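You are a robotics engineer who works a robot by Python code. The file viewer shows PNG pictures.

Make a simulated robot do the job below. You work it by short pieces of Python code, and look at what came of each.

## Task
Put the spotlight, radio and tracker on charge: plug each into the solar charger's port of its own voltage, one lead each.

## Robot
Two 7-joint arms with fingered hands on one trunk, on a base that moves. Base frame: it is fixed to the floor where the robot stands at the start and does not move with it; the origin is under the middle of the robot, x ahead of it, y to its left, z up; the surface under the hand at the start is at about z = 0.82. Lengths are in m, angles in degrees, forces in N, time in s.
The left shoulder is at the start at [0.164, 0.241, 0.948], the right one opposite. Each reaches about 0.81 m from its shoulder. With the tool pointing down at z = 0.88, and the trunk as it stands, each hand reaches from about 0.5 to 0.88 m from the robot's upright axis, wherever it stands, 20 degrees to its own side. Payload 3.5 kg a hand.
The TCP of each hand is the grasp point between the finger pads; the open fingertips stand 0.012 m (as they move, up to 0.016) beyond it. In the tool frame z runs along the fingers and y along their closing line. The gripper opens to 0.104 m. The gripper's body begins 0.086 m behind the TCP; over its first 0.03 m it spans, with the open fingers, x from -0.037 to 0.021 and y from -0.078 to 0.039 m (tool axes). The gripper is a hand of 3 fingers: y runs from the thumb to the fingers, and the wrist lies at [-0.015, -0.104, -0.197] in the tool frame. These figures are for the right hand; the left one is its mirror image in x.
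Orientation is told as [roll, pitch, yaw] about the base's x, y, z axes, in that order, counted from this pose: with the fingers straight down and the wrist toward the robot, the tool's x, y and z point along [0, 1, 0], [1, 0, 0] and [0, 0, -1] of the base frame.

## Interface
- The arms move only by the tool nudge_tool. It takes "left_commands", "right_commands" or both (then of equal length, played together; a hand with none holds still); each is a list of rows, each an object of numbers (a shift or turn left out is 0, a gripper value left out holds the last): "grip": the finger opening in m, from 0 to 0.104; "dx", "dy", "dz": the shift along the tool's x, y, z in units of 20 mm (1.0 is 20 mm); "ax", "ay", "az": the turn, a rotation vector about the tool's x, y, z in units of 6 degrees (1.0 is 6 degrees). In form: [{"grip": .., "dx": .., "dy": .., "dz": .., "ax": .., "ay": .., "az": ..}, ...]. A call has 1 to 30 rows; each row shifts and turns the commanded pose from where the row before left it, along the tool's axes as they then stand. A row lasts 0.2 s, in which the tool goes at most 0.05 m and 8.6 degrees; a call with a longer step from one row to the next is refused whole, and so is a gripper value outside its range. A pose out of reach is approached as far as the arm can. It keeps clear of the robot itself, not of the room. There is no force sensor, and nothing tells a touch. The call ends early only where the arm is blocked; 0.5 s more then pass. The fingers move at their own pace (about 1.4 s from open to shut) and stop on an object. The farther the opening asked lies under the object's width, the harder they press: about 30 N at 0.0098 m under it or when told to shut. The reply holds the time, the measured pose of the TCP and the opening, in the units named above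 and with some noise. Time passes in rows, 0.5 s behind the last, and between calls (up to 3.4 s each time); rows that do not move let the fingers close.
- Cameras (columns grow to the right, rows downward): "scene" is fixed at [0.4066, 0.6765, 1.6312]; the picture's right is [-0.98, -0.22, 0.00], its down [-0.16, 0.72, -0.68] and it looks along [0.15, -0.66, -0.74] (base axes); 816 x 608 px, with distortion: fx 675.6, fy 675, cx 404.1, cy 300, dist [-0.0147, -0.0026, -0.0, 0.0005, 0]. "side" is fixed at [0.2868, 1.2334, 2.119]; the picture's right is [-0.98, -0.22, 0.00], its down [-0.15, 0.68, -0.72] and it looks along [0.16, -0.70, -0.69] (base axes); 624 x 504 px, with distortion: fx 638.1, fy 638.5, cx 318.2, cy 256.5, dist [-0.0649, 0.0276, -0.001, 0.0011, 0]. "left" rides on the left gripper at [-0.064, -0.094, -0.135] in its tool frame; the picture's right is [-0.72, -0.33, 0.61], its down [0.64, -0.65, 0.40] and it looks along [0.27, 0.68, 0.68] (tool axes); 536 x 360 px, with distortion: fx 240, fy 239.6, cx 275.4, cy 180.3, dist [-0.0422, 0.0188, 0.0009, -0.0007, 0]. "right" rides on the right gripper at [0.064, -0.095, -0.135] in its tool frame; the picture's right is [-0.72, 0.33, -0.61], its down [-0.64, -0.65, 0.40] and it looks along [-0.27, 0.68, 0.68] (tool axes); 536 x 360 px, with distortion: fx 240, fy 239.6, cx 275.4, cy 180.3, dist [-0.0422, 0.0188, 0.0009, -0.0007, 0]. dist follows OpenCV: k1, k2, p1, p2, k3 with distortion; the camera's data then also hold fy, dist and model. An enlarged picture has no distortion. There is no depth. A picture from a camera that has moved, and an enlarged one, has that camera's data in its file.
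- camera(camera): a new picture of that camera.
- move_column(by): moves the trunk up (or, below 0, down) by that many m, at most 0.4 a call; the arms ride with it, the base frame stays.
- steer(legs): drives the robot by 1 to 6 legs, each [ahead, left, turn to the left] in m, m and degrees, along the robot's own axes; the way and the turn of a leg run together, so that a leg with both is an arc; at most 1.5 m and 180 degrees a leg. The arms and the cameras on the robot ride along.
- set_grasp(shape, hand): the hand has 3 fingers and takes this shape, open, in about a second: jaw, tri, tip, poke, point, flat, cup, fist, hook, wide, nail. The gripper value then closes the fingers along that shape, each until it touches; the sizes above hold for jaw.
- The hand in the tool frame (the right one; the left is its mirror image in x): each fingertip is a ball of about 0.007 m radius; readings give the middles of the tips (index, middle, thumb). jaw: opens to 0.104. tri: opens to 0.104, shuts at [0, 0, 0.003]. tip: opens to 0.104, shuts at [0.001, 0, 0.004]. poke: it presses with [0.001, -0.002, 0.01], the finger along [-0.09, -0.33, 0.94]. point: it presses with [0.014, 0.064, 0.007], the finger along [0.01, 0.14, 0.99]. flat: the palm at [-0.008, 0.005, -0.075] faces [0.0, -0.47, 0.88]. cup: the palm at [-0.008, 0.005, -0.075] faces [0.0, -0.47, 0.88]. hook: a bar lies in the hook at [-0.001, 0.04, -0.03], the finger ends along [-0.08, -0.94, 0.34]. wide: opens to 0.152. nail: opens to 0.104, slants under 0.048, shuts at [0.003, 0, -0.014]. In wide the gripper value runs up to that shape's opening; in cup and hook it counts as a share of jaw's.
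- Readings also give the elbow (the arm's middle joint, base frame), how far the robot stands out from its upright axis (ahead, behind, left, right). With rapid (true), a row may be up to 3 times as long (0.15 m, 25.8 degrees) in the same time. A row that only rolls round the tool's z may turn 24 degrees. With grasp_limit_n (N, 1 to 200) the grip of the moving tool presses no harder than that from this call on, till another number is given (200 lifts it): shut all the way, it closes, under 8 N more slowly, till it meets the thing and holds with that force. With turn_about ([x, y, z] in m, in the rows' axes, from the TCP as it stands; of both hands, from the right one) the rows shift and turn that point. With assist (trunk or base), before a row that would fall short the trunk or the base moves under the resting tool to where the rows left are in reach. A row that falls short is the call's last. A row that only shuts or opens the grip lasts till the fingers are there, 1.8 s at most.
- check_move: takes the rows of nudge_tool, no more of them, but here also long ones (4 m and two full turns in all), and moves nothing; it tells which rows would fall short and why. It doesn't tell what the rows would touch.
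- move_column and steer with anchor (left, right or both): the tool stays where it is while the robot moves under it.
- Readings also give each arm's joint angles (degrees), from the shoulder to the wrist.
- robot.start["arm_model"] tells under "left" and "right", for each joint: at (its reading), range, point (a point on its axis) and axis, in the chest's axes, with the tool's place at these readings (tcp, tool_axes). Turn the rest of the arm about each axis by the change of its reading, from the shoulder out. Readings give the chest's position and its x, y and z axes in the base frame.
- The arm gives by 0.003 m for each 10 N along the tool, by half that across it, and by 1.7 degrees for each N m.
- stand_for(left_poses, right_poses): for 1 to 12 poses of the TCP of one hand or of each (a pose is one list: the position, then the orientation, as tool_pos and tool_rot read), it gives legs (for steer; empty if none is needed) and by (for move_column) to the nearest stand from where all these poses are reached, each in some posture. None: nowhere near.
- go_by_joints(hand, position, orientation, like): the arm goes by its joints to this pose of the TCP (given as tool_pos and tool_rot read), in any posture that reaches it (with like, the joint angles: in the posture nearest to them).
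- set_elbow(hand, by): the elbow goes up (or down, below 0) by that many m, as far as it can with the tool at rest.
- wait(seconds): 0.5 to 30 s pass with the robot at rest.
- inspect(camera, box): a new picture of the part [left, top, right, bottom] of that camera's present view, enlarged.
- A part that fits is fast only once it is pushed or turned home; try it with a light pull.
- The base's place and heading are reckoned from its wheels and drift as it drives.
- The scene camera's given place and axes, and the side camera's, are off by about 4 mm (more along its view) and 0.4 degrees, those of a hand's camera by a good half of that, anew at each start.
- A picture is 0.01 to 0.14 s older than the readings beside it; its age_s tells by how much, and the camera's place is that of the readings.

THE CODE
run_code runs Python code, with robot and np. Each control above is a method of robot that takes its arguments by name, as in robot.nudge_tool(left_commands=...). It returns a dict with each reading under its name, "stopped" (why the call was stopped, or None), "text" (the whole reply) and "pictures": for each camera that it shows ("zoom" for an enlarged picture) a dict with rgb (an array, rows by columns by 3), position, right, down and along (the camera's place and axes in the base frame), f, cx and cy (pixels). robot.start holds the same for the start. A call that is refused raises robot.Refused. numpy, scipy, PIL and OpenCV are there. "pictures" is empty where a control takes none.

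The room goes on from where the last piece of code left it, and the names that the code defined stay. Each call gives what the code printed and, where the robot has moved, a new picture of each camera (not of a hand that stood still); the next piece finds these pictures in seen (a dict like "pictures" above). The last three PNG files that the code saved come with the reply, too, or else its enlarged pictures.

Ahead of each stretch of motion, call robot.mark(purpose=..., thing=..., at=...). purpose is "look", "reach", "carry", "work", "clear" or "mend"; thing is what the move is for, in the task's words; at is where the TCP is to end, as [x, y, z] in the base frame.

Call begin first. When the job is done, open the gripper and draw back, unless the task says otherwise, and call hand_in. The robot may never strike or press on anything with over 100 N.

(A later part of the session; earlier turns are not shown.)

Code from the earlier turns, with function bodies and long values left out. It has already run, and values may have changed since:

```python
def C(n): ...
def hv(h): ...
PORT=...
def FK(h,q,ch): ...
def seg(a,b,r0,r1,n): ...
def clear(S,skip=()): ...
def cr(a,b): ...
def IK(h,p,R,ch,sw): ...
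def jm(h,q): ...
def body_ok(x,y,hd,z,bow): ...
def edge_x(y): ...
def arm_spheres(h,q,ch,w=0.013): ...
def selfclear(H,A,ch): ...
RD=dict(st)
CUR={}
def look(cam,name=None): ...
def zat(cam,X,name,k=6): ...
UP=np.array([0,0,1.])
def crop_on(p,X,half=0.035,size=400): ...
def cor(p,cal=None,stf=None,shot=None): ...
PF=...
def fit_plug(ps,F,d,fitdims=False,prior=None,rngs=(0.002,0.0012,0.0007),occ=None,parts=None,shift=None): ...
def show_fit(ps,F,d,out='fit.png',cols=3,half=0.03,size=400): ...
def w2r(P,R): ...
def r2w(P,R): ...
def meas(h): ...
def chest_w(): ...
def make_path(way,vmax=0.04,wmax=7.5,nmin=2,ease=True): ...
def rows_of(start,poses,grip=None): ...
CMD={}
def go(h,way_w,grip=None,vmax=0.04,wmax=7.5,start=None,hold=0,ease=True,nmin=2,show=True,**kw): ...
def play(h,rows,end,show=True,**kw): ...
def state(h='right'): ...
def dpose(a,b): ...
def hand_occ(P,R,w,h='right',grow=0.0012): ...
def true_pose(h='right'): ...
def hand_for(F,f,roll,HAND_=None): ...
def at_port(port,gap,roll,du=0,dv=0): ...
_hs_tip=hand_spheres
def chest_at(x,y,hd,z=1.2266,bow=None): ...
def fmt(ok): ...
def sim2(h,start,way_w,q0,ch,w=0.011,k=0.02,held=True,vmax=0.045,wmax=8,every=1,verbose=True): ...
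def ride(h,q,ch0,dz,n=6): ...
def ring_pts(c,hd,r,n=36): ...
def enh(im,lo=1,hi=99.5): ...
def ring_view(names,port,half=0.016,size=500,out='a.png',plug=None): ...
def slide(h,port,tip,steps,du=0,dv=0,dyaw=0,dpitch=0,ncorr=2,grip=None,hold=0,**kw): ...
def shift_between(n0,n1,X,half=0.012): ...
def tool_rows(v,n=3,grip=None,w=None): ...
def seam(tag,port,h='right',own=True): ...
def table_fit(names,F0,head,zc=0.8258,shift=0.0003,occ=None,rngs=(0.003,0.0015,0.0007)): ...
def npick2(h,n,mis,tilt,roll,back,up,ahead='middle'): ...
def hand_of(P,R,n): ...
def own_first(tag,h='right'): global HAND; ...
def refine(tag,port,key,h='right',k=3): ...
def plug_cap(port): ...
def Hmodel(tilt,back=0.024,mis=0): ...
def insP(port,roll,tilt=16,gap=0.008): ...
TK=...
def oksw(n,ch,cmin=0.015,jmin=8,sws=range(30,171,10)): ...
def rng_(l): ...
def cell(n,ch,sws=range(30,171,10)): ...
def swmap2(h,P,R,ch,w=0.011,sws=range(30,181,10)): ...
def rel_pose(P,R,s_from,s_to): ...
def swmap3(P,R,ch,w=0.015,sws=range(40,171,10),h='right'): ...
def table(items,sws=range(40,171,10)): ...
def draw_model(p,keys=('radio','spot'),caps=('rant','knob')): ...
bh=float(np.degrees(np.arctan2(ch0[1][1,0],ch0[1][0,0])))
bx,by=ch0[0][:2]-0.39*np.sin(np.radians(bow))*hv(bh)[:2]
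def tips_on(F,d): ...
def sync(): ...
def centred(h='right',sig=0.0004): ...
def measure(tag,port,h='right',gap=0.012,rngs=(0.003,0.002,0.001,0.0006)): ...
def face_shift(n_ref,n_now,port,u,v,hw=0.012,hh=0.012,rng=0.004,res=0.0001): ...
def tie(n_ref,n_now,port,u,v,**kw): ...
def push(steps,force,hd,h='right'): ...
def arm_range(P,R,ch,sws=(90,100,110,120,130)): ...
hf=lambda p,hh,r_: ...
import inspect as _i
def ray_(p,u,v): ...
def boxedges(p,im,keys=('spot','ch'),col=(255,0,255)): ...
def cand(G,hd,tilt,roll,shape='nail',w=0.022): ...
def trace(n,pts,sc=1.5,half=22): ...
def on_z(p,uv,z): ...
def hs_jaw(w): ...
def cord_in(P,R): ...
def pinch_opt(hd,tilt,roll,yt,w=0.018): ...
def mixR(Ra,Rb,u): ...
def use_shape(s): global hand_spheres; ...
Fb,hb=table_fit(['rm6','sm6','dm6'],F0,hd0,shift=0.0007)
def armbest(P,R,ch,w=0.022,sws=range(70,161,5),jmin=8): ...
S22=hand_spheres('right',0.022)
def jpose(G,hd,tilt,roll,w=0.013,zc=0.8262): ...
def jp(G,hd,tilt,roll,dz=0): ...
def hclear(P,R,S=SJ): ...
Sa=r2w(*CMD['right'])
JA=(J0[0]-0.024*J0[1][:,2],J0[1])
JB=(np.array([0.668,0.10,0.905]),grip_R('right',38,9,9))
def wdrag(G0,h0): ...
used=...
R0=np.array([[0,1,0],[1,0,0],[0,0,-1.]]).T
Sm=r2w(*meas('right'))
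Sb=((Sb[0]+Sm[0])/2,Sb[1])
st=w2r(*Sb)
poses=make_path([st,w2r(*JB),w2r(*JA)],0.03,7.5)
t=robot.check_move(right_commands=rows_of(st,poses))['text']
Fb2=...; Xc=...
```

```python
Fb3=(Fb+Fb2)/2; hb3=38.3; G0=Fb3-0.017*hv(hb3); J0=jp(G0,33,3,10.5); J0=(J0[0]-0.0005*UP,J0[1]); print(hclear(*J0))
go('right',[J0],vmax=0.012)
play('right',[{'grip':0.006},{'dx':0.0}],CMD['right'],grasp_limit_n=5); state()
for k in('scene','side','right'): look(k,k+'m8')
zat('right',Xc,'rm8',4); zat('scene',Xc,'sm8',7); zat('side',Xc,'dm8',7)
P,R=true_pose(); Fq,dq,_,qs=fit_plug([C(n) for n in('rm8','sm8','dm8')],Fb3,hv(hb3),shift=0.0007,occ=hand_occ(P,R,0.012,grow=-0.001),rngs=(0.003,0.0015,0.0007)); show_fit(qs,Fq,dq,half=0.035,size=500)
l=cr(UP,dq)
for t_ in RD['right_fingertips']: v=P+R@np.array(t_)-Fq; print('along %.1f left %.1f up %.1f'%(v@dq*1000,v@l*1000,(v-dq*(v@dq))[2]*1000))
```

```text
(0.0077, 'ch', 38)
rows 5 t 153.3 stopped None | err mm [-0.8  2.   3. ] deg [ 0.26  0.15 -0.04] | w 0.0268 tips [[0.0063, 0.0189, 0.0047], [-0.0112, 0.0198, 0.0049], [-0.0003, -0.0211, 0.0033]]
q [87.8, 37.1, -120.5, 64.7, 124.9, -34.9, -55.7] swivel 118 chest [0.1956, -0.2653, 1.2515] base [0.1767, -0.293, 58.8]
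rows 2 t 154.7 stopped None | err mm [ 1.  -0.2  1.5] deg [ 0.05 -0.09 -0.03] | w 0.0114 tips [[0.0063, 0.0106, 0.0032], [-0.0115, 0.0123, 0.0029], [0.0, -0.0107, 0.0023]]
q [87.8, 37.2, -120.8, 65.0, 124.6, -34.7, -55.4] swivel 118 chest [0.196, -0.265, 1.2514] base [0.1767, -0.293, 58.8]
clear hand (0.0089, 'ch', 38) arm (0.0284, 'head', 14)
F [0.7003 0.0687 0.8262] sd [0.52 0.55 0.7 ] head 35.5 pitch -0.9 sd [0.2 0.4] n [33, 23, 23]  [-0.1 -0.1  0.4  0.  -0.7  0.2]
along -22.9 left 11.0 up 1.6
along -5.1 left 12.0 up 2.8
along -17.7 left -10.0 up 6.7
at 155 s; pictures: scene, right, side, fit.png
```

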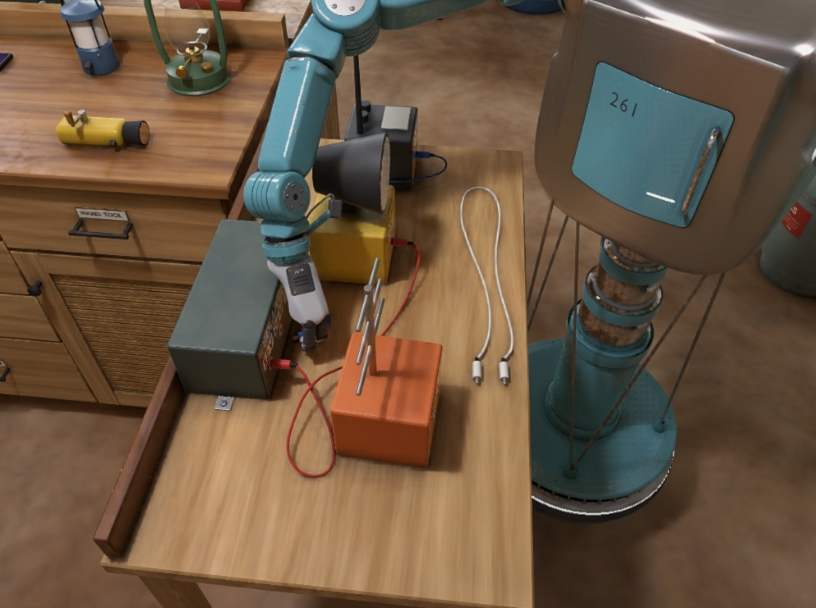

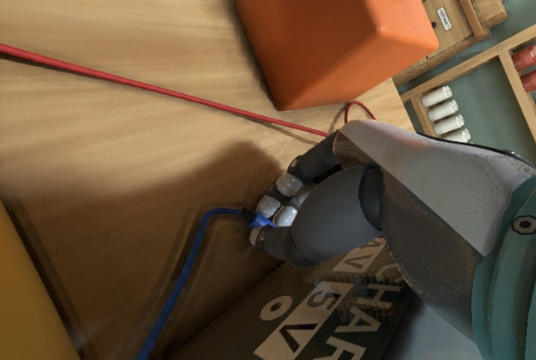

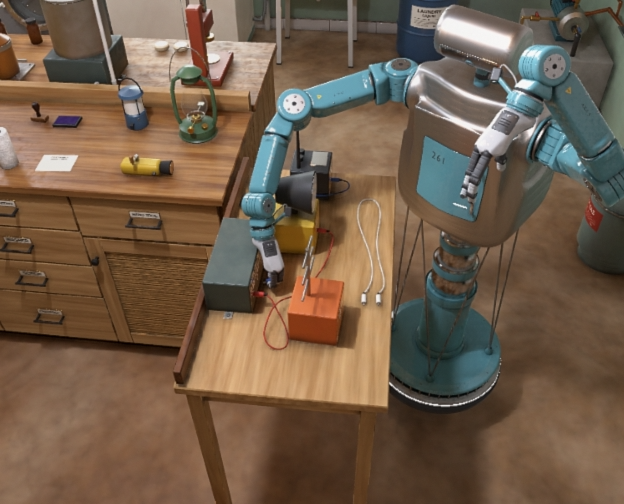

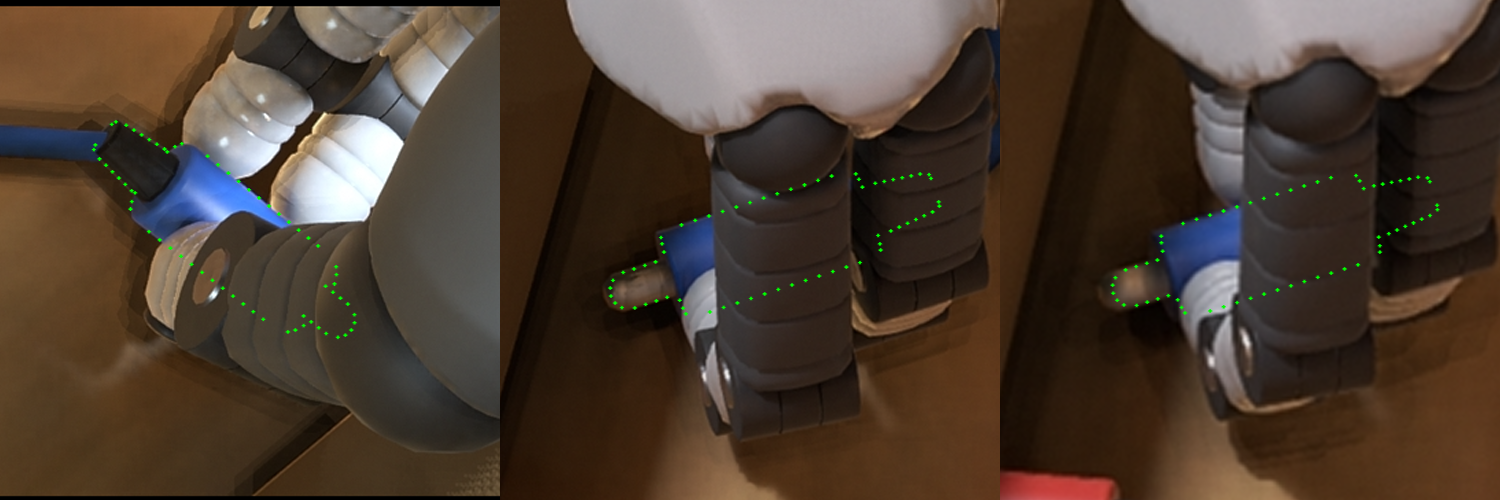

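```python
GE=np.array([0.638,0.060,0.8258])+0.007*hv(-46)
wd=[jp(G0+(GE-G0)*u+np.array([0,0.010,0])*np.sin(np.pi*u),33+(-49-33)*u,t,r,dz) for u,t,r,dz in((0.25,4,10,0.0012),(0.5,8,10,0.0012),(0.75,12,8,0.0012),(1,14,5,0.0012))]
S_=r2w(*CMD['right']); q=sim2('right',S_,wd,RD['right_joint angles'],chest_w(),w=0.013,held=False,vmax=0.015,wmax=7.5,every=2)
poses=make_path([CMD['right']]+[w2r(*w) for w in wd],0.015,7.5); t=robot.check_move(right_commands=rows_of(CMD['right'],poses))['text']; print(t)
if t.startswith('every'):
    robot.mark(purpose='mend',thing='blue plug: slide it to where it can be gripped squarely',at=[float(v) for v in wd[-1][0]])
    go('right',wd,vmax=0.015,wmax=7.5,grasp_limit_n=4); state()
    for k in('scene','side','right'): look(k,k+'m9')
    Xc=GE; zat('right',Xc,'rm9',3); zat('scene',Xc,'sm9',7); zat('side',Xc,'dm9',7)
    P,R=true_pose(); Fq,dq,_,qs=fit_plug([C(n) for n in('rm9','sm9','dm9')],GE+0.017*hv(-46),hv(-46),shift=0.0007,occ=hand_occ(P,R,0.012,grow=-0.001),rngs=(0.003,0.0015,0.0007)); show_fit(qs,Fq,dq,half=0.045,size=500)
    l=cr(UP,dq)
    for t_ in RD['right_fingertips']: v=P+R@np.array(t_)-Fq; print('along %.1f left %.1f up %.1f'%(v@dq*1000,v@l*1000,(v-dq*(v@dq))[2]*1000))
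```

```text
0 [0.686 0.06  0.833] hand 8 ch38 | sw118 arm 28head self 239 jm 26 [  88   37 -121   65  123  -34  -53]
2 [0.68  0.064 0.834] hand 15 ch38 | sw125 arm 30head self 239 jm 18 [  93   36 -129   72  115  -25  -29]
4 [0.672 0.067 0.835] hand 23 ch29 | sw139 arm 30head self 226 jm 1 [ 101   29 -146   78   95  -14   15]
6 [0.664 0.068 0.835] hand 27 ch28 | sw132 arm 26head self 227 jm 7 [  99   30 -140   83   61  -27   57]
8 [0.657 0.065 0.835] hand 30 p125 | sw126 arm 27head self 226 jm 13 [  97   30 -134   87   51  -42   75]
10 [0.649 0.061 0.835] hand 35 p126 | sw123 arm 26head self 222 jm 16 [  94   27 -131   88   50  -54   88]
12 [0.643 0.056 0.835] hand 32 a342 | sw120 arm 27head self 217 jm 18 [  93   25 -129   87   51  -63   97]
13 [0.643 0.056 0.835] hand 31 a342 | sw120 arm 27head self 217 jm 19 [  92   25 -128   87   51  -65   98]
every row is in reach
right fingertips at the last pose, as now bent (base frame): [[0.653, 0.047, 0.829], [0.665, 0.035, 0.834], [0.64, 0.029, 0.834]]
rows 14 t 157.8 stopped None | err mm [ 1.7 -1.   0.6] deg [-0.09 -0.21 -0.03] | w 0.0115 tips [[0.0057, 0.0102, 0.0037], [-0.0112, 0.0114, 0.0025], [-0.0003, -0.0099, 0.0028]]
q [87.8, 27.9, -120.5, 87.4, 47.1, -68.9, 94.6] swivel 112 chest [0.196, -0.2652, 1.2519] base [0.1767, -0.293, 58.8]
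clear hand (0.0306, 'a3', 42) arm (0.0199, 'head', 14)
F [0.6552 0.0372 0.8185] sd [0.86 2.22 2.53] head -44.2 pitch 3.0 sd [0.2 0.4] n [28, 44, 55]  [-7.3  6.   0.1 -0.1 -0.2  0.1]
along -25.9 left 15.9 up 13.6
along -9.5 left 16.1 up 17.9
along -21.8 left -4.3 up 17.5
at 158 s; pictures: scene, right, side, fit.png
```

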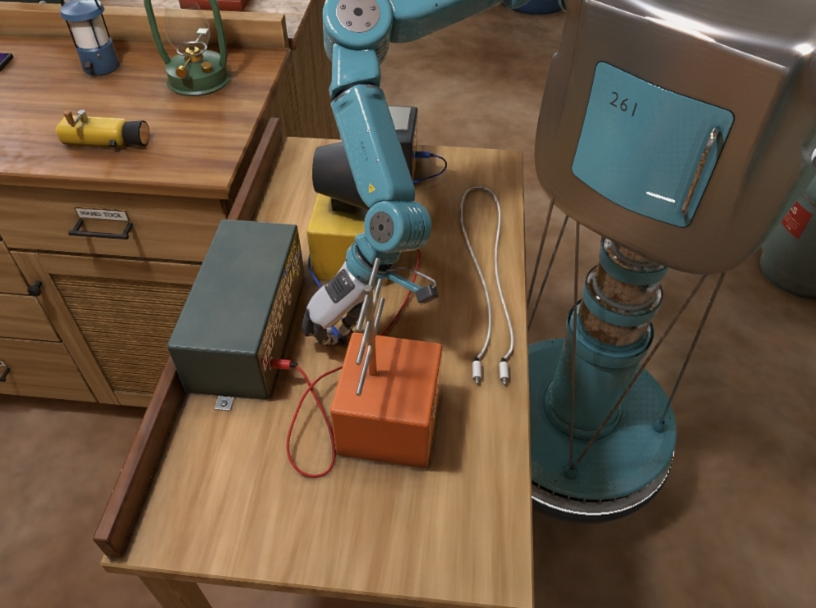

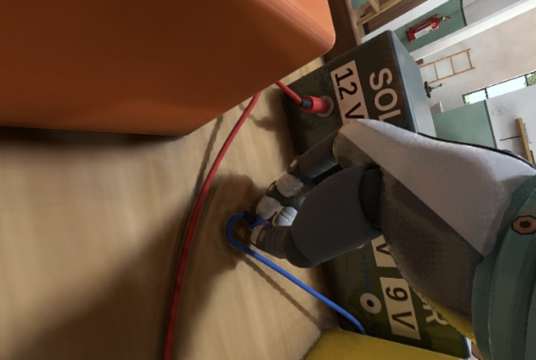

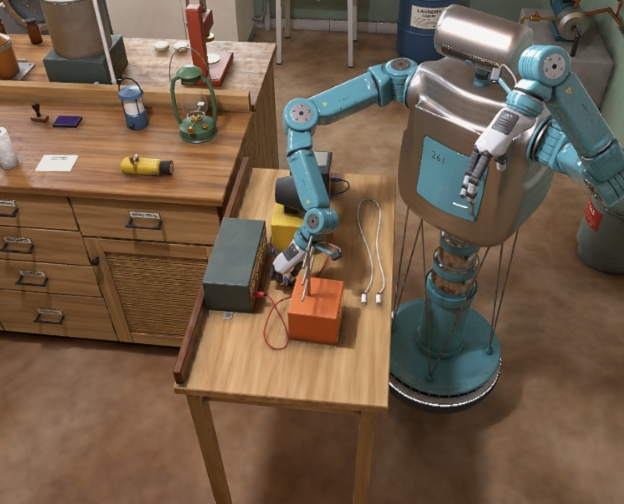

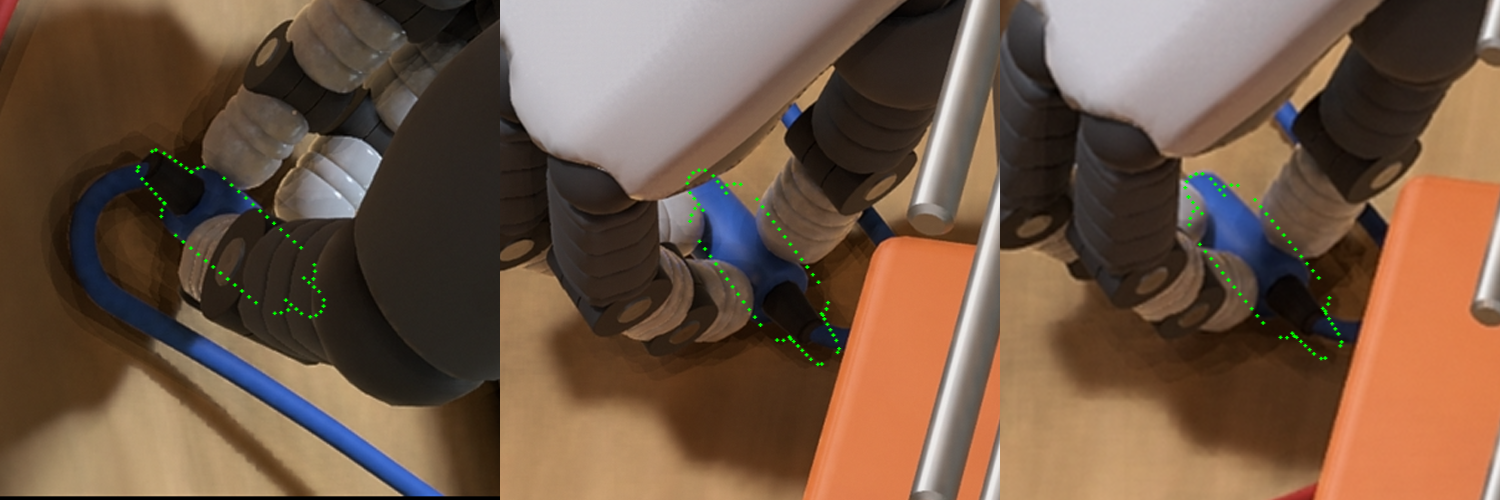

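```python
P,R=true_pose(); T=np.array([P+R@np.array(t_) for t_ in RD['right_fingertips']]); print(T)
def occ_jaw(P,R,tips):
    t=np.array(tips); S=hs_jaw(0.008)[:-2].copy()
    for i,j in((0,0),(10,1),(20,2)): S[i,:3]=t[j]
    Hc=S[:,:3]@R.T+P; r=S[:,3]-0.0003; m=np.linalg.norm(Hc[:26]-Hc[1:27],axis=1)<0.03
    Hc=np.r_[Hc,(Hc[:26]+Hc[1:27])[m]/2]; r=np.r_[r,((r[:26]+r[1:27])/2)[m]]
    def occ(o,X):
        v=X-o; L=np.linalg.norm(v); v=v/L; t=(Hc-o)@v; dd=np.linalg.norm(Hc-o-t[:,None]*v,axis=1); return bool(((dd<r)&(t<L+0.002)&(t>0.02)).any())
    return occ
def jaw_prior(T,s=0.0006):
    def pr(F,d):
        V=T-F; e=np.linalg.norm(V-np.outer(V@d,d),axis=1); return (e-np.array([0.0113,0.0118,0.012]))/s
    return pr
def jaw_rel(F,d):
    P,R=true_pose(); y=R[:,1]-d*(R[:,1]@d); y/=np.linalg.norm(y); z=cr(d,y); z*=np.sign(z@R[:,2])
    for n,t_ in zip(('index','middle','thumb'),RD['right_fingertips']): v=P+R@np.array(t_)-F; print('  %s along %.1f side %.1f short of axis %.1f'%(n,v@d*1000,v@y*1000,-v@z*1000))
    Ft,dt=R.T@(F-P),R.T@d; print('  in hand F',np.round(Ft*1000,1),'tilt %.1f mis %.1f'%(np.degrees(np.arcsin(dt[2])),-np.degrees(np.arcsin(dt[1])))); return Ft,dt
F0=(T[0]+T[2])/2+0.02*hv(-46); F0[2]=0.828
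Fq,dq,_,qs=fit_plug([C(n) for n in('rm9','sm9','dm9')],F0,hv(-46),shift=0.0005,occ=occ_jaw(P,R,RD['right_fingertips']),rngs=(0.002,0.0012,0.0007),prior=jaw_prior(T)); show_fit(qs,Fq,dq,half=0.035,size=500)
HJ=jaw_rel(Fq,dq)
SJ2=hs_jaw(0.009); ch=chest_w()
for tl in (6,12):
  dt=np.array([-np.cos(np.radians(tl)),0,np.sin(np.radians(tl))]); Hh=(np.array([0,0,0.006])+0.0175*dt,dt)
  for roll in (30,40,50,60,70):
    row=''
    for gap in (0.02,0.0045):
        c,hd=PORT['9']; Pp,Rp=hand_for(c-gap*hv(hd),hv(hd),roll,Hh); X=np.c_[SJ2[:,:3]@Rp.T+Pp,SJ2[:,3]]
        row+=' %s %s'%(clear(X,('ch',)),clear(X,('spot','table')))
    print(tl,roll,row); print('      ',swmap3(Pp,Rp,ch,0.01,range(90,141,10))[0])
```

```text
[[0.6472 0.0671 0.8308]
 [0.659  0.056  0.836 ]
 [0.6359 0.0499 0.8349]]
F [0.6582 0.0438 0.8278] sd [0.37 0.42 0.55] head -39.7 pitch 0.1 sd [0.2 0.3] n [27, 32, 33]  [ 0.1 -0.2  0.   0.2 -0.1 -0.2]
  index along -23.4 side 10.6 short of axis 4.0
  middle along -7.2 side 9.1 short of axis 9.1
  thumb along -21.1 side -10.2 short of axis 6.3
  in hand F [-17.5   3.6  13.3] tilt 13.0 mis -9.4
6 30  (-0.0035, 'head', 41) (-0.0035, 'head', 41) (0.0003, 'head', 41) (0.0003, 'head', 41)
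          0/46/69   29/47/62   38/33/55   39/19/48   40/7 /41        --  
6 40  (0.004, 'spot', 20) (0.0142, 'ch', 28) (0.004, 'spot', 20) (-0.0013, 'ch', 28)
         28/37/78   41/43/72   51/34/65   59/22/59   65/10/53   68/0 /47 
6 50  (0.0059, 'spot', 20) (0.0137, 'ch', 29) (0.0059, 'spot', 20) (-0.0018, 'ch', 29)
         29/29/86   43/35/80   54/35/75   65/24/70   73/13/65   80/3 /60 
6 60  (0.0079, 'spot', 20) (0.0132, 'ch', 30) (0.0079, 'spot', 20) (-0.0023, 'ch', 30)
         19/23/92   32/26/89   44/30/85   55/26/81   65/15/77   74/5 /73 
6 70  (0.01, 'spot', 20) (0.0107, 'ch', 38) (0.01, 'spot', 20) (-0.0028, 'ch', 31)
              --         --         --         --         --         --  
12 30  (-0.0133, 'head', 41) (-0.0133, 'head', 41) (-0.0112, 'head', 41) (-0.0112, 'head', 41)
         -2/46/69   28/46/62   28/32/56   29/18/48   30/6 /41        --  
12 40  (0.004, 'spot', 20) (0.013, 'head', 41) (0.004, 'spot', 20) (0.0046, 'ch', 10)
         24/37/78   37/43/72   48/33/65   54/21/59   57/10/52        --  
12 50  (0.0058, 'spot', 20) (0.0201, 'ch', 10) (0.0058, 'spot', 20) (0.0046, 'ch', 10)
         25/29/86   39/35/80   51/34/75   62/23/69   71/12/63   78/2 /57 
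12 60  (0.0079, 'spot', 20) (0.0201, 'ch', 10) (0.0079, 'spot', 20) (0.0046, 'ch', 10)
         19/23/92   34/27/88   47/32/83   59/25/79   63/14/74   63/4 /70 
12 70  (0.01, 'spot', 20) (0.0201, 'ch', 10) (0.01, 'spot', 20) (0.0046, 'ch', 10)
          3/20/95    9/22/93   15/22/91   21/22/89   27/16/87   33/6 /85
at 158 s; pictures: fit.png
```

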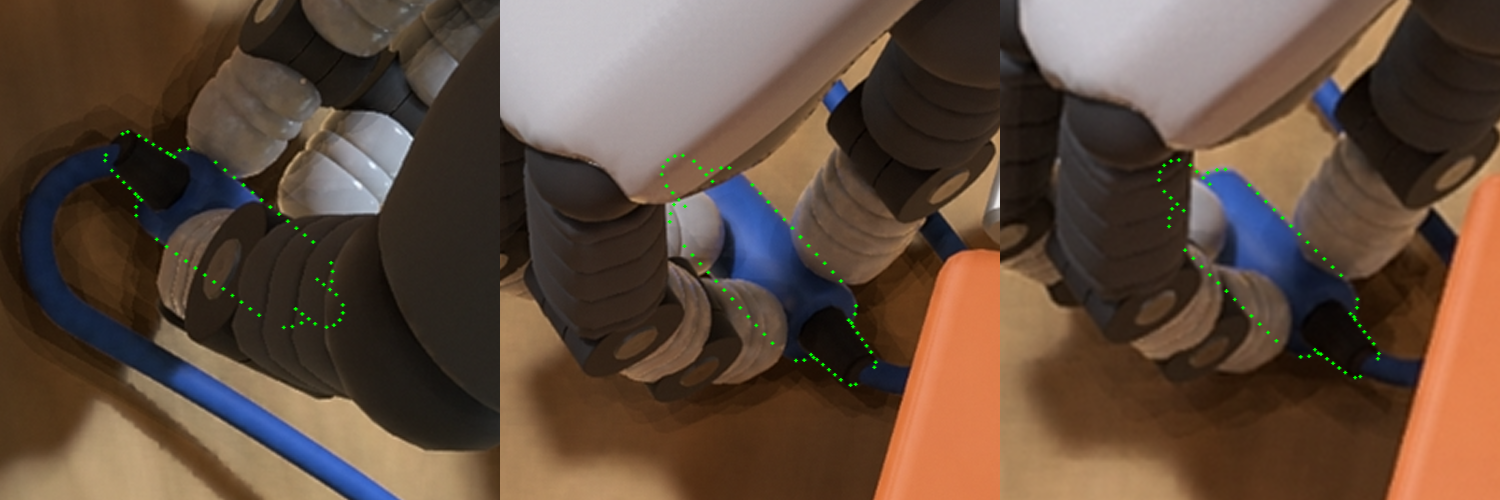

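```python
P,R=r2w(*CMD['right']); e=w2r(P-0.002*UP,R)
rows=rows_of(CMD['right'],[e])+[{'grip':0.022}]
play('right',rows,e)
for k in('scene','side','right'): look(k,k+'m10')
zat('right',Xc,'rm10',3); zat('scene',Xc,'sm10',7); zat('side',Xc,'dm10',7)
P,R=true_pose()
Fc,hc=table_fit(['rm10','sm10','dm10'],Fq-0.002*UP,-38,shift=0.0005,occ=occ_jaw(P,R,RD['right_fingertips']),rngs=(0.003,0.0015,0.0007))
```

```text
rows 2 t 159.4 stopped None | err mm [-0.3 -2.   2.3] deg [-0.15 -0.13 -0.03] | w 0.0216 tips [[0.0059, 0.0149, 0.003], [-0.0106, 0.0168, 0.0025], [-0.0001, -0.0155, 0.0026]]
q [87.6, 27.9, -120.6, 87.3, 47.1, -68.7, 94.4] swivel 112 chest [0.1958, -0.2653, 1.2519] base [0.1767, -0.293, 58.8]
F [0.6557 0.0448 0.8259] sd [0.39 0.43 0.28] head -36.2 pitch 1.9 sd [0.2 0.4] n [27, 34, 38]  [-0.2  0.1 -0.3 -0.2  0.   2. ]
at 159 s; pictures: scene, right, side, fit.png
```

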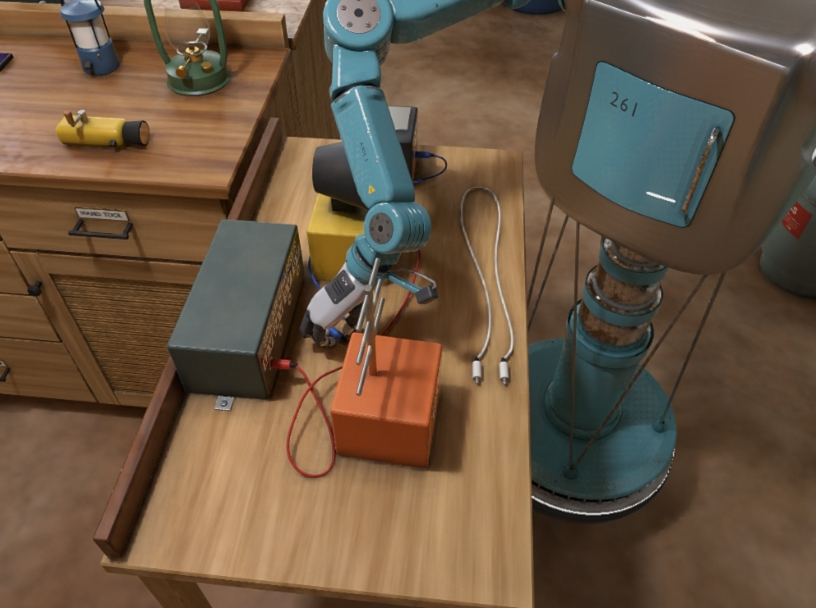

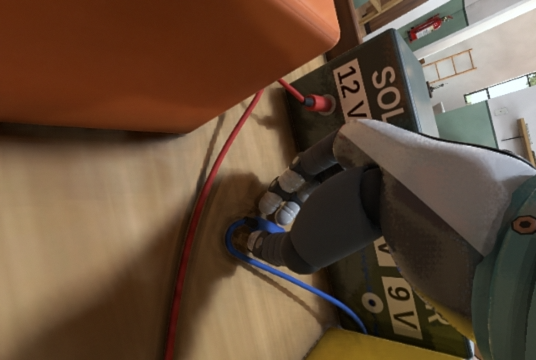

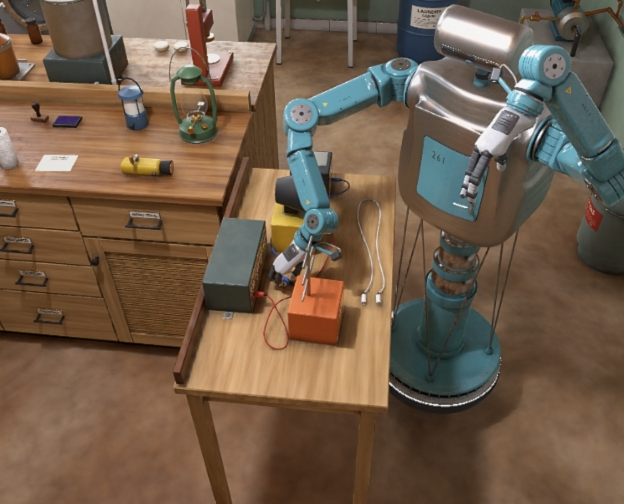

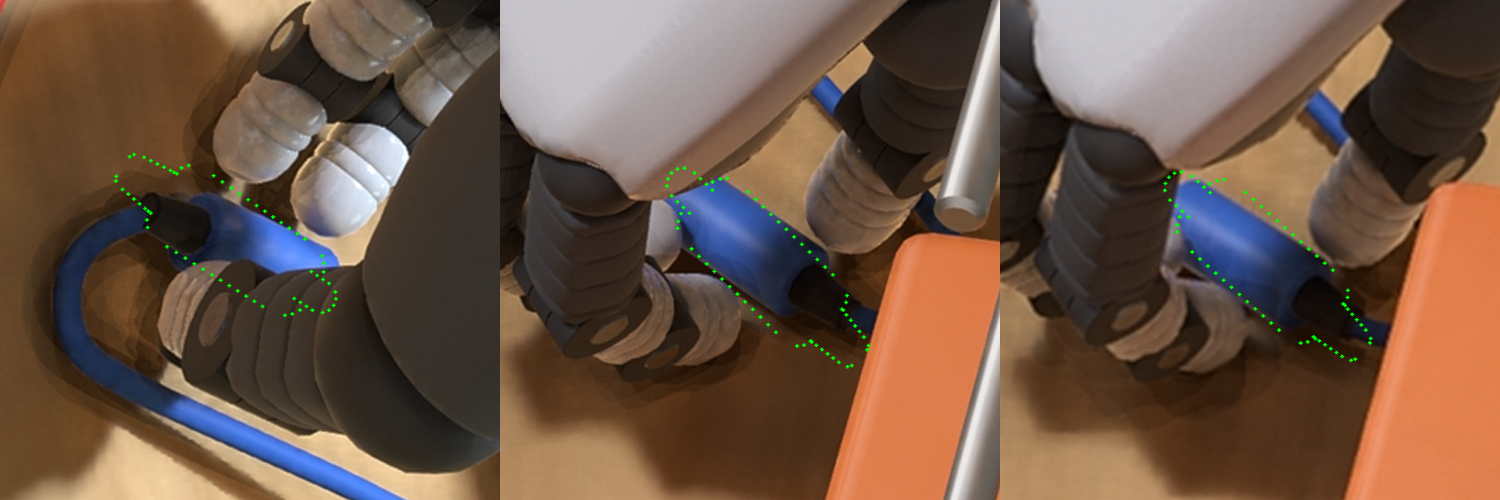

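```python
Fc,hc=table_fit(['rm10','sm10','dm10'],np.array([0.6615,0.0415,0.8258]),-31,shift=0.0005,occ=occ_jaw(P,R,RD['right_fingertips']),rngs=(0.002,0.0012,0.0007)); jaw_rel(Fc,hv(hc))
PF['b4']=(Fc,hc); use_shape('nail')
for mis in (0,-5):
  for tilt in (18,21,25):
    for roll in (0,4):
        Pn=npick2('right','b4',mis,tilt,roll,0.0238,0.0005); print(mis,tilt,roll,hclear(*Pn,S22),swmap3(*Pn,ch,0.022,range(115,141,5))[0])
use_shape('jaw')
```

```text
F [0.661  0.0434 0.8258] sd [0.39 0.37 0.27] head -27.4 pitch 0.2 sd [0.2 0.2] n [33, 37, 36]  [ 0.3 -0.   0.2  0.1  0.2 -0. ]
  index along -21.4 side 16.3 short of axis 3.6
  middle along -5.8 side 12.2 short of axis 7.5
  thumb along -27.2 side -14.1 short of axis 5.2
  in hand F [-18.7   7.6  11.9] tilt 11.2 mis -21.5
0 18 0 (0.0273, 'head', 40)  -23/22/60  -17/17/58  -11/12/57   -6/7 /55   -1/3 /53        --  
0 18 4 (0.0304, 'tr', 33)  -13/23/59   -7/18/57   -2/13/54    4/8 /52    7/3 /50        --  
0 21 0 (0.0288, 'tr', 33)  -20/22/63  -14/17/61   -8/12/59   -2/7 /57    4/3 /55        --  
0 21 4 (0.0269, 'tr', 33)  -11/23/62   -5/18/59    1/13/57    6/8 /55   12/3 /53        --  
0 25 0 (0.0243, 'tr', 33)  -16/22/67   -8/17/65   -2/12/63    4/7 /61   10/3 /59        --  
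0 25 4 (0.0223, 'tr', 33)   -7/22/65   -0/17/63    6/13/61   11/8 /59   17/4 /56        --  
-5 18 0 (0.0319, 'p12', 5)  -17/22/63  -11/17/61   -5/12/59    0/8 /57    6/3 /55        --  
-5 18 4 (0.0314, 'p12', 5)   -9/23/61   -3/18/59    3/13/57    8/8 /54   14/4 /52        --  
-5 21 0 (0.0294, 'tr', 33)  -13/22/66   -6/17/64   -1/12/62    5/8 /60   11/3 /58        --  
-5 21 4 (0.0283, 'tr', 33)   -5/23/64    1/18/62    7/13/60   12/8 /57   18/4 /55        --  
-5 25 0 (0.0247, 'tr', 33)  -10/22/70   -2/17/68    5/12/66   12/8 /63   18/3 /61        --  
-5 25 4 (0.0235, 'tr', 33)   -3/23/68    5/18/66   12/13/63   18/8 /61   24/4 /58        --
at 159 s; pictures: fit.png
```

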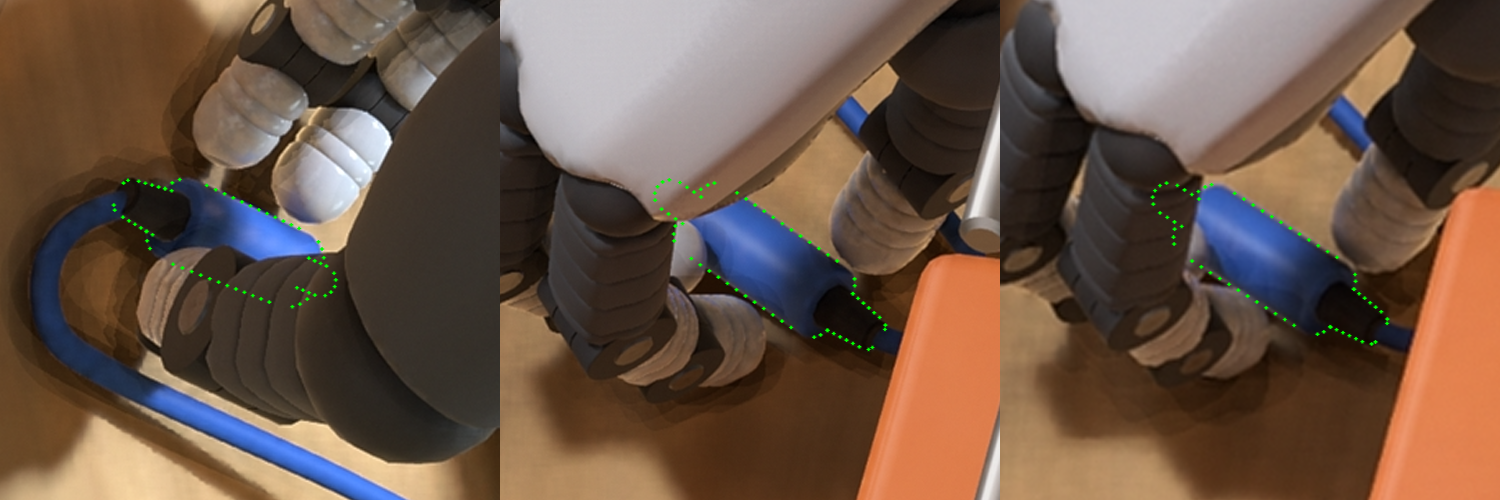

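```python
use_shape('nail')
print(TK.keys(),bx,by,bh)
p=C('rm10'); cp=crop_on(p,Fc-0.011*hv(hc),0.04,500)
for uv in ((120,203),(60,235),(43,290),(55,345),(110,378),(200,410),(300,450),(400,490)):
    for z in (0.823,0.828):
        X=on_z(cp,[uv],z)[0]; v=X-Fc; print(uv,z,'along %.0f left %.0f'%(v@hv(hc)*1000,v@hv(hc+90)*1000),end='   ')
    print()
Pn=npick2('right','b4',0,22,0,0.0238,0.0005); HAND=Hmodel(19,0.0235); P9=at_port('9',-0.006,66); P9b=at_port('9',0.018,66)
for z in (1.25,1.30,1.35,1.40):
    c_h=chest_at(bx,by,bh,z); print(z,'pick',swmap3(*Pn,c_h,0.022,range(90,141,10))[0]); print('     port',swmap3(*P9,c_h,0.012,range(90,141,10))[0])
```

```text
dict_keys(['bl2', '9', 'bl1', 'radio', 'wh1', 'wh2', '5', 'tr', 'bl2b']) 0.18092429177030284 -0.28769249928427837 59.95982886647438
(120, 203) 0.823 along -37 left -0   (120, 203) 0.828 along -41 left -2   
(60, 235) 0.823 along -46 left -8   (60, 235) 0.828 along -49 left -9   
(43, 290) 0.823 along -46 left -16   (43, 290) 0.828 along -50 left -17   
(55, 345) 0.823 along -42 left -22   (55, 345) 0.828 along -46 left -23   
(110, 378) 0.823 along -31 left -24   (110, 378) 0.828 along -36 left -25   
(200, 410) 0.823 along -13 left -25   (200, 410) 0.828 along -18 left -26   
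(300, 450) 0.823 along 11 left -27   (300, 450) 0.828 along 5 left -27   
(400, 490) 0.823 along 40 left -29   (400, 490) 0.828 along 33 left -29   
1.25 pick  -47/43/72  -39/39/69  -24/27/66  -12/17/62   -1/7 /58        --  
     port    2/21/94   16/25/90   30/29/86   42/25/82   49/14/77   50/4 /73 
1.3 pick  -33/51/63  -28/40/60  -17/29/58   -6/19/55    4/9 /52        --  
     port        --         --         --         --         --         --  
1.35 pick  -11/44/53   -9/40/51   -2/30/50    3/20/47   10/10/45   18/1 /42 
     port        --         --         --         --         --         --  
1.4 pick   11/35/41   12/34/41   14/31/39   17/21/38   20/11/36   23/1 /34 
     port        --         --         --         --         --         --
at 159 s; pictures: none, as the robot has not moved
```

```python
import time as _t
TT={'b4':[Pn],'9a':[P9],'9b':[P9b],
    'wh1':[npick2('right','wh1',0,21,0,0.0238,0.0005)],'wh2':[npick2('right','wh2',0,21,0,0.0238,0.0005)],
    '5':[at_port('5',-0.006,40)],'tr':[at_port('tr',-0.006,12)]}
SW=np.arange(50,151,10)
def prof(P,R,c_h,sws=SW):
    o=[]
    for sw in sws:
        b=-99
        for q in IK('right',P,R,c_h,sw):
            if q[5]<12 and jm('right',q)>8 and q[3]>25:
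                H,A=arm_spheres('right',q,c_h,0.02); b=max(b,min(clear(A)[0],selfclear(H,A,c_h))*1000)
        o.append(b)
    return np.array(o)
t0=_t.time(); RES=[]
for y in (-0.22,-0.15,-0.08,-0.01,0.06):
  for hd in (25,40,55,70):
    for z in (1.22,1.28,1.34):
        x=edge_x(y)-0.215; c_h=chest_at(x,y,hd,z); pr={k:prof(*TT[k][0],c_h) for k in('b4','9a')}
        a=pr['b4'].max(); b=pr['9a'].max()
        if min(a,b)>15:
            pr.update({k:prof(*TT[k][0],c_h) for k in('wh1','wh2','5','tr')})
            f=lambda v: '%3.0f[%s]'%(v.max(),'%d-%d'%(SW[v>15].min(),SW[v>15].max()) if (v>15).any() else '')
            print(y,hd,z,'body %.0f'%(body_ok(x,y,hd,z,None)*1000),'  '.join(k+' '+f(v) for k,v in pr.items()))
print(_t.time()-t0)
```

```text
-0.08 25 1.22 body 54 b4  17[50-50]  9a  50[110-130]  wh1  22[50-50]  wh2  41[50-120]  5  67[100-130]  tr  72[50-120]
-0.08 25 1.28 body 54 b4  23[50-60]  9a  47[90-130]  wh1  30[50-120]  wh2  46[50-120]  5  67[90-130]  tr  84[50-120]
-0.08 40 1.28 body 54 b4  18[50-50]  9a  50[100-130]  wh1  23[50-120]  wh2  43[50-120]  5  67[90-130]  tr  69[50-130]
-0.08 40 1.34 body 54 b4  23[50-60]  9a  50[80-130]  wh1  34[50-120]  wh2  48[50-120]  5  66[80-130]  tr  76[50-120]
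-0.08 55 1.28 body 54 b4  17[50-50]  9a  49[100-130]  wh1  27[50-120]  wh2  34[50-120]  5  68[90-120]  tr  46[80-120]
-0.08 55 1.34 body 54 b4  21[50-50]  9a  49[90-130]  wh1  30[50-120]  wh2  46[50-120]  5  67[80-130]  tr  57[50-120]
-0.08 70 1.22 body 54 b4  23[50-60]  9a  51[100-150]  wh1  19[50-120]  wh2 -99[]  5  74[100-150]  tr -99[]
-0.08 70 1.28 body 54 b4  23[50-60]  9a  49[100-130]  wh1  22[50-120]  wh2  34[50-120]  5  70[90-120]  tr  34[80-120]
-0.08 70 1.34 body 54 b4  24[50-60]  9a  49[90-130]  wh1  33[50-130]  wh2  54[50-130]  5  70[80-130]  tr  48[70-120]
-0.01 25 1.22 body 54 b4  23[50-60]  9a  50[110-130]  wh1  25[50-60]  wh2  40[50-120]  5  66[100-130]  tr  74[50-140]
-0.01 25 1.28 body 54 b4  23[50-70]  9a  51[100-130]  wh1  31[50-120]  wh2  46[50-120]  5  67[90-130]  tr  79[50-120]
-0.01 40 1.22 body 54 b4  23[50-60]  9a  49[110-120]  wh1  23[50-50]  wh2  40[50-60]  5  68[100-120]  tr  50[90-130]
-0.01 40 1.28 body 54 b4  22[50-60]  9a  49[100-130]  wh1  28[50-120]  wh2  44[50-120]  5  67[90-120]  tr  52[50-120]
-0.01 40 1.34 body 54 b4  24[50-70]  9a  51[90-130]  wh1  35[50-120]  wh2  49[50-120]  5  66[80-130]  tr  69[50-120]
-0.01 55 1.22 body 54 b4  22[50-60]  9a  49[110-120]  wh1  24[50-50]  wh2  34[50-60]  5  71[100-150]  tr -99[]
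-0.01 55 1.28 body 54 b4  23[50-70]  9a  49[100-130]  wh1  29[50-120]  wh2  44[50-120]  5  68[90-120]  tr  36[80-110]
-0.01 55 1.34 body 54 b4  24[50-70]  9a  49[90-130]  wh1  34[50-130]  wh2  48[50-120]  5  67[80-130]  tr  51[50-110]
-0.01 70 1.28 body 54 b4  22[50-80]  9a  49[100-130]  wh1  33[50-130]  wh2  40[50-130]  5  75[90-150]  tr  32[80-90]
-0.01 70 1.34 body 54 b4  24[50-80]  9a  50[90-140]  wh1  35[50-140]  wh2  50[50-140]  5  69[90-130]  tr  44[70-110]
0.06 25 1.22 body 54 b4  22[50-80]  9a  50[110-130]  wh1  28[50-70]  wh2  43[50-120]  5  62[100-120]  tr  58[50-130]
0.06 25 1.28 body 54 b4  22[50-90]  9a  51[100-130]  wh1  34[50-120]  wh2  47[50-120]  5  67[90-130]  tr  84[50-120]
0.06 25 1.34 body 54 b4  25[50-130]  9a  50[50-130]  wh1  32[50-120]  wh2  55[50-120]  5  69[50-130]  tr  85[50-120]
0.06 40 1.22 body 54 b4  23[50-80]  9a  49[110-120]  wh1  28[50-70]  wh2  36[50-70]  5  67[100-140]  tr -99[]
0.06 40 1.28 body 54 b4  23[50-80]  9a  49[100-130]  wh1  33[50-120]  wh2  47[50-120]  5  66[90-120]  tr  48[50-110]
0.06 40 1.34 body 54 b4  23[50-90]  9a  51[90-130]  wh1  35[50-130]  wh2  51[50-120]  5  66[80-130]  tr  71[50-110]
0.06 55 1.22 body 54 b4  26[50-90]  9a  50[110-150]  wh1  34[50-80]  wh2 -99[]  5  70[100-150]  tr -99[]
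0.06 55 1.28 body 54 b4  24[50-90]  9a  49[100-120]  wh1  35[50-130]  wh2  42[50-130]  5  67[90-120]  tr  28[50-110]
0.06 55 1.34 body 54 b4  25[50-90]  9a  49[90-130]  wh1  34[50-140]  wh2  52[50-130]  5  67[90-130]  tr  38[50-110]
0.06 70 1.22 body 54 b4  28[60-80]  9a  50[110-150]  wh1 -99[]  wh2 -99[]  5  69[100-150]  tr -99[]
0.06 70 1.28 body 54 b4  27[50-90]  9a  50[100-150]  wh1  34[50-150]  wh2  54[50-150]  5  72[120-150]  tr -99[]
0.06 70 1.34 body 54 b4  28[50-110]  9a  50[90-140]  wh1  32[50-150]  wh2  56[50-150]  5  69[90-140]  tr  20[50-100]
9.472721576690674
at 159 s; pictures: none, as the robot has not moved
```

```python
qL=RD['left_joint angles']; print(qL,RD['left_tool_pos'],RD['left_gripper_width'])
def left_sph(c_h):
    p,R,P,A=FK('left',qL,c_h); H=_hs_tip('left',0.1); H=np.c_[H[:,:3]@R.T+p,H[:,3]]
    return np.r_[H,np.array(seg(P[5],P[3],0.05,0.06,8)+seg(P[3],P[1],0.06,0.06,8))],p
def sight(c_h,X):
    S,p=left_sph(c_h); o=[]
    G=np.array([[a,b,c,0.06] for a in(-0.08,0.05) for b in(-0.11,0,0.11) for c in(-0.27,-0.15,-0.03,0.1,0.18)]); S=np.r_[S,np.c_[G[:,:3]@c_h[1].T+c_h[0],G[:,3]]]
    for cam in('scene','side'):
        c=cor(CUR[cam])['position']; v=X-c; L=np.linalg.norm(v); v=v/L; t=np.clip((S[:,:3]-c)@v,0,L); o.append((np.linalg.norm(S[:,:3]-c-t[:,None]*v,axis=1)-S[:,3]).min())
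    return np.round(np.array(o)*1000).astype(int)
for y in (0.05,0.09,0.13):
  for hd in (15,25,35,45):
    for z in (1.33,1.37):
        x=edge_x(y)-0.215; c_h=chest_at(x,y,hd,z); pr={k:prof(*TT[k][0],c_h) for k in TT}
        f=lambda v: '%3.0f[%s]'%(v.max(),'%d-%d'%(SW[v>18].min(),SW[v>18].max()) if (v>18).any() else '')
        print(y,hd,z,'body %.0f'%(body_ok(x,y,hd,z,None)*1000),' '.join(k+f(v) for k,v in pr.items()),'L',np.round(left_sph(c_h)[1],2),sight(c_h,PORT['9'][0]),sight(c_h,PORT['tr'][0]))
```

```text
[122.6, 40.5, -57.9, 86.8, 80.4, -115.2, 42.1] [0.2066, 0.2378, 1.3932] 0.1037
0.05 15 1.33 body 54 b4 27[50-120] 9a-99[] 9b 28[50-130] wh1 29[50-120] wh2 57[50-120] 5 70[50-130] tr 85[50-120] L [0.48 0.4  1.51] [109 137] [125 147]
0.05 15 1.37 body 54 b4 29[50-120] 9a-99[] 9b-99[] wh1 26[50-120] wh2 58[50-120] 5-99[] tr 85[50-110] L [0.48 0.4  1.55] [137 166] [132 163]
0.05 25 1.33 body 54 b4 25[50-90] 9a 50[50-130] 9b 30[50-130] wh1 33[50-120] wh2 53[50-120] 5 68[80-130] tr 84[50-120] L [0.41 0.46 1.51] [ 55 111] [100 193]
0.05 25 1.37 body 54 b4 27[50-130] 9a 50[50-130] 9b 29[50-130] wh1 30[50-120] wh2 57[50-120] 5 70[50-130] tr 85[50-110] L [0.41 0.46 1.55] [ 81 133] [120 218]
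0.05 35 1.33 body 54 b4 23[50-80] 9a 51[90-130] 9b 29[100-130] wh1 35[50-120] wh2 50[50-120] 5 66[90-130] tr 83[50-120] L [0.33 0.5  1.51] [ 74 140] [ 60 143]
0.05 35 1.37 body 54 b4 25[50-90] 9a 50[50-130] 9b 30[50-130] wh1 33[50-130] wh2 54[50-120] 5 67[70-130] tr 84[50-110] L [0.33 0.5  1.55] [ 79 149] [ 78 169]
0.05 45 1.33 body 54 b4 23[50-80] 9a 50[90-130] 9b 29[100-130] wh1 35[50-130] wh2 50[50-120] 5 66[90-130] tr 61[50-110] L [0.25 0.52 1.51] [146 206] [117 146]
0.05 45 1.37 body 54 b4 24[50-80] 9a 50[80-130] 9b 29[90-130] wh1 33[50-130] wh2 53[50-130] 5 66[80-130] tr 75[50-110] L [0.25 0.52 1.55] [140 207] [121 165]
0.09 15 1.33 body 54 b4 27[50-130] 9a 51[50-130] 9b 29[50-130] wh1 28[50-120] wh2 57[50-120] 5 70[50-130] tr 85[50-120] L [0.47 0.44 1.51] [ 84 109] [113 129]
0.09 15 1.37 body 54 b4 30[50-130] 9a-99[] 9b-99[] wh1 25[50-120] wh2 60[50-120] 5 71[50-130] tr 85[50-110] L [0.47 0.44 1.55] [112 137] [120 143]
0.09 25 1.33 body 54 b4 26[50-130] 9a 50[50-130] 9b 31[50-130] wh1 32[50-120] wh2 54[50-120] 5 69[50-130] tr 82[50-120] L [0.4  0.5  1.51] [26 87] [ 68 164]
0.09 25 1.37 body 54 b4 28[50-130] 9a 50[50-130] 9b 30[50-130] wh1 29[50-130] wh2 57[50-120] 5 70[50-130] tr 84[50-110] L [0.4  0.5  1.55] [ 52 107] [ 88 189]
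0.09 35 1.33 body 54 b4 24[50-90] 9a 51[90-130] 9b 29[50-130] wh1 34[50-130] wh2 52[50-120] 5 66[90-130] tr 64[50-110] L [0.33 0.54 1.51] [ 66 127] [ 38 113]
0.09 35 1.37 body 54 b4 26[50-100] 9a 50[50-130] 9b 30[50-130] wh1 32[50-130] wh2 56[50-130] 5 68[50-130] tr 79[50-110] L [0.33 0.54 1.55] [ 61 131] [ 50 138]
0.09 45 1.33 body 54 b4 24[50-90] 9a 50[100-130] 9b 29[100-130] wh1 34[50-130] wh2 52[50-130] 5 66[90-130] tr 41[50-110] L [0.25 0.56 1.51] [142 200] [117 124]
0.09 45 1.37 body 54 b4 25[50-100] 9a 51[50-140] 9b 29[50-130] wh1 32[50-130] wh2 56[50-130] 5 66[80-130] tr 60[50-110] L [0.25 0.56 1.55] [133 197] [115 141]
0.13 15 1.33 body 33 b4 29[50-130] 9a 50[50-130] 9b 29[50-130] wh1 27[50-130] wh2 58[50-120] 5 70[50-130] tr 85[50-120] L [0.47 0.48 1.51] [62 81] [ 95 115]
0.13 15 1.37 body 33 b4 32[50-130] 9a-99[] 9b 29[50-130] wh1 24[50-120] wh2 59[50-120] 5 71[50-130] tr 85[50-110] L [0.47 0.48 1.55] [ 89 109] [108 125]
0.13 25 1.33 body 33 b4 27[50-130] 9a 50[50-130] 9b 31[50-130] wh1 30[50-130] wh2 56[50-120] 5 69[50-130] tr 69[50-110] L [0.4  0.54 1.51] [-2 66] [ 40 135]
0.13 25 1.37 body 33 b4 29[50-130] 9a 49[50-130] 9b 30[50-130] wh1 27[50-130] wh2 59[50-130] 5 70[50-130] tr 83[50-110] L [0.4  0.54 1.55] [23 81] [ 58 160]
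0.13 35 1.33 body 33 b4 27[50-110] 9a 51[50-130] 9b 29[50-130] wh1 32[50-130] wh2 55[50-130] 5 67[80-130] tr 45[50-110] L [0.33 0.58 1.51] [ 65 120] [36 82]
0.13 35 1.37 body 33 b4 27[50-140] 9a 50[50-140] 9b 31[50-130] wh1 30[50-130] wh2 58[50-130] 5 68[50-130] tr 63[50-110] L [0.33 0.58 1.55] [ 54 118] [ 34 108]
0.13 45 1.33 body 33 b4 27[50-110] 9a 51[90-130] 9b 29[50-130] wh1 32[50-130] wh2 56[50-130] 5 66[90-130] tr 23[50-110] L [0.24 0.6  1.51] [140 198] [124 105]
0.13 45 1.37 body 33 b4 28[50-150] 9a 51[50-140] 9b 30[50-140] wh1 31[50-140] wh2 58[50-140] 5 67[50-130] tr 48[50-110] L [0.24 0.6  1.55] [130 191] [119 119]
at 159 s; pictures: none, as the robot has not moved
```

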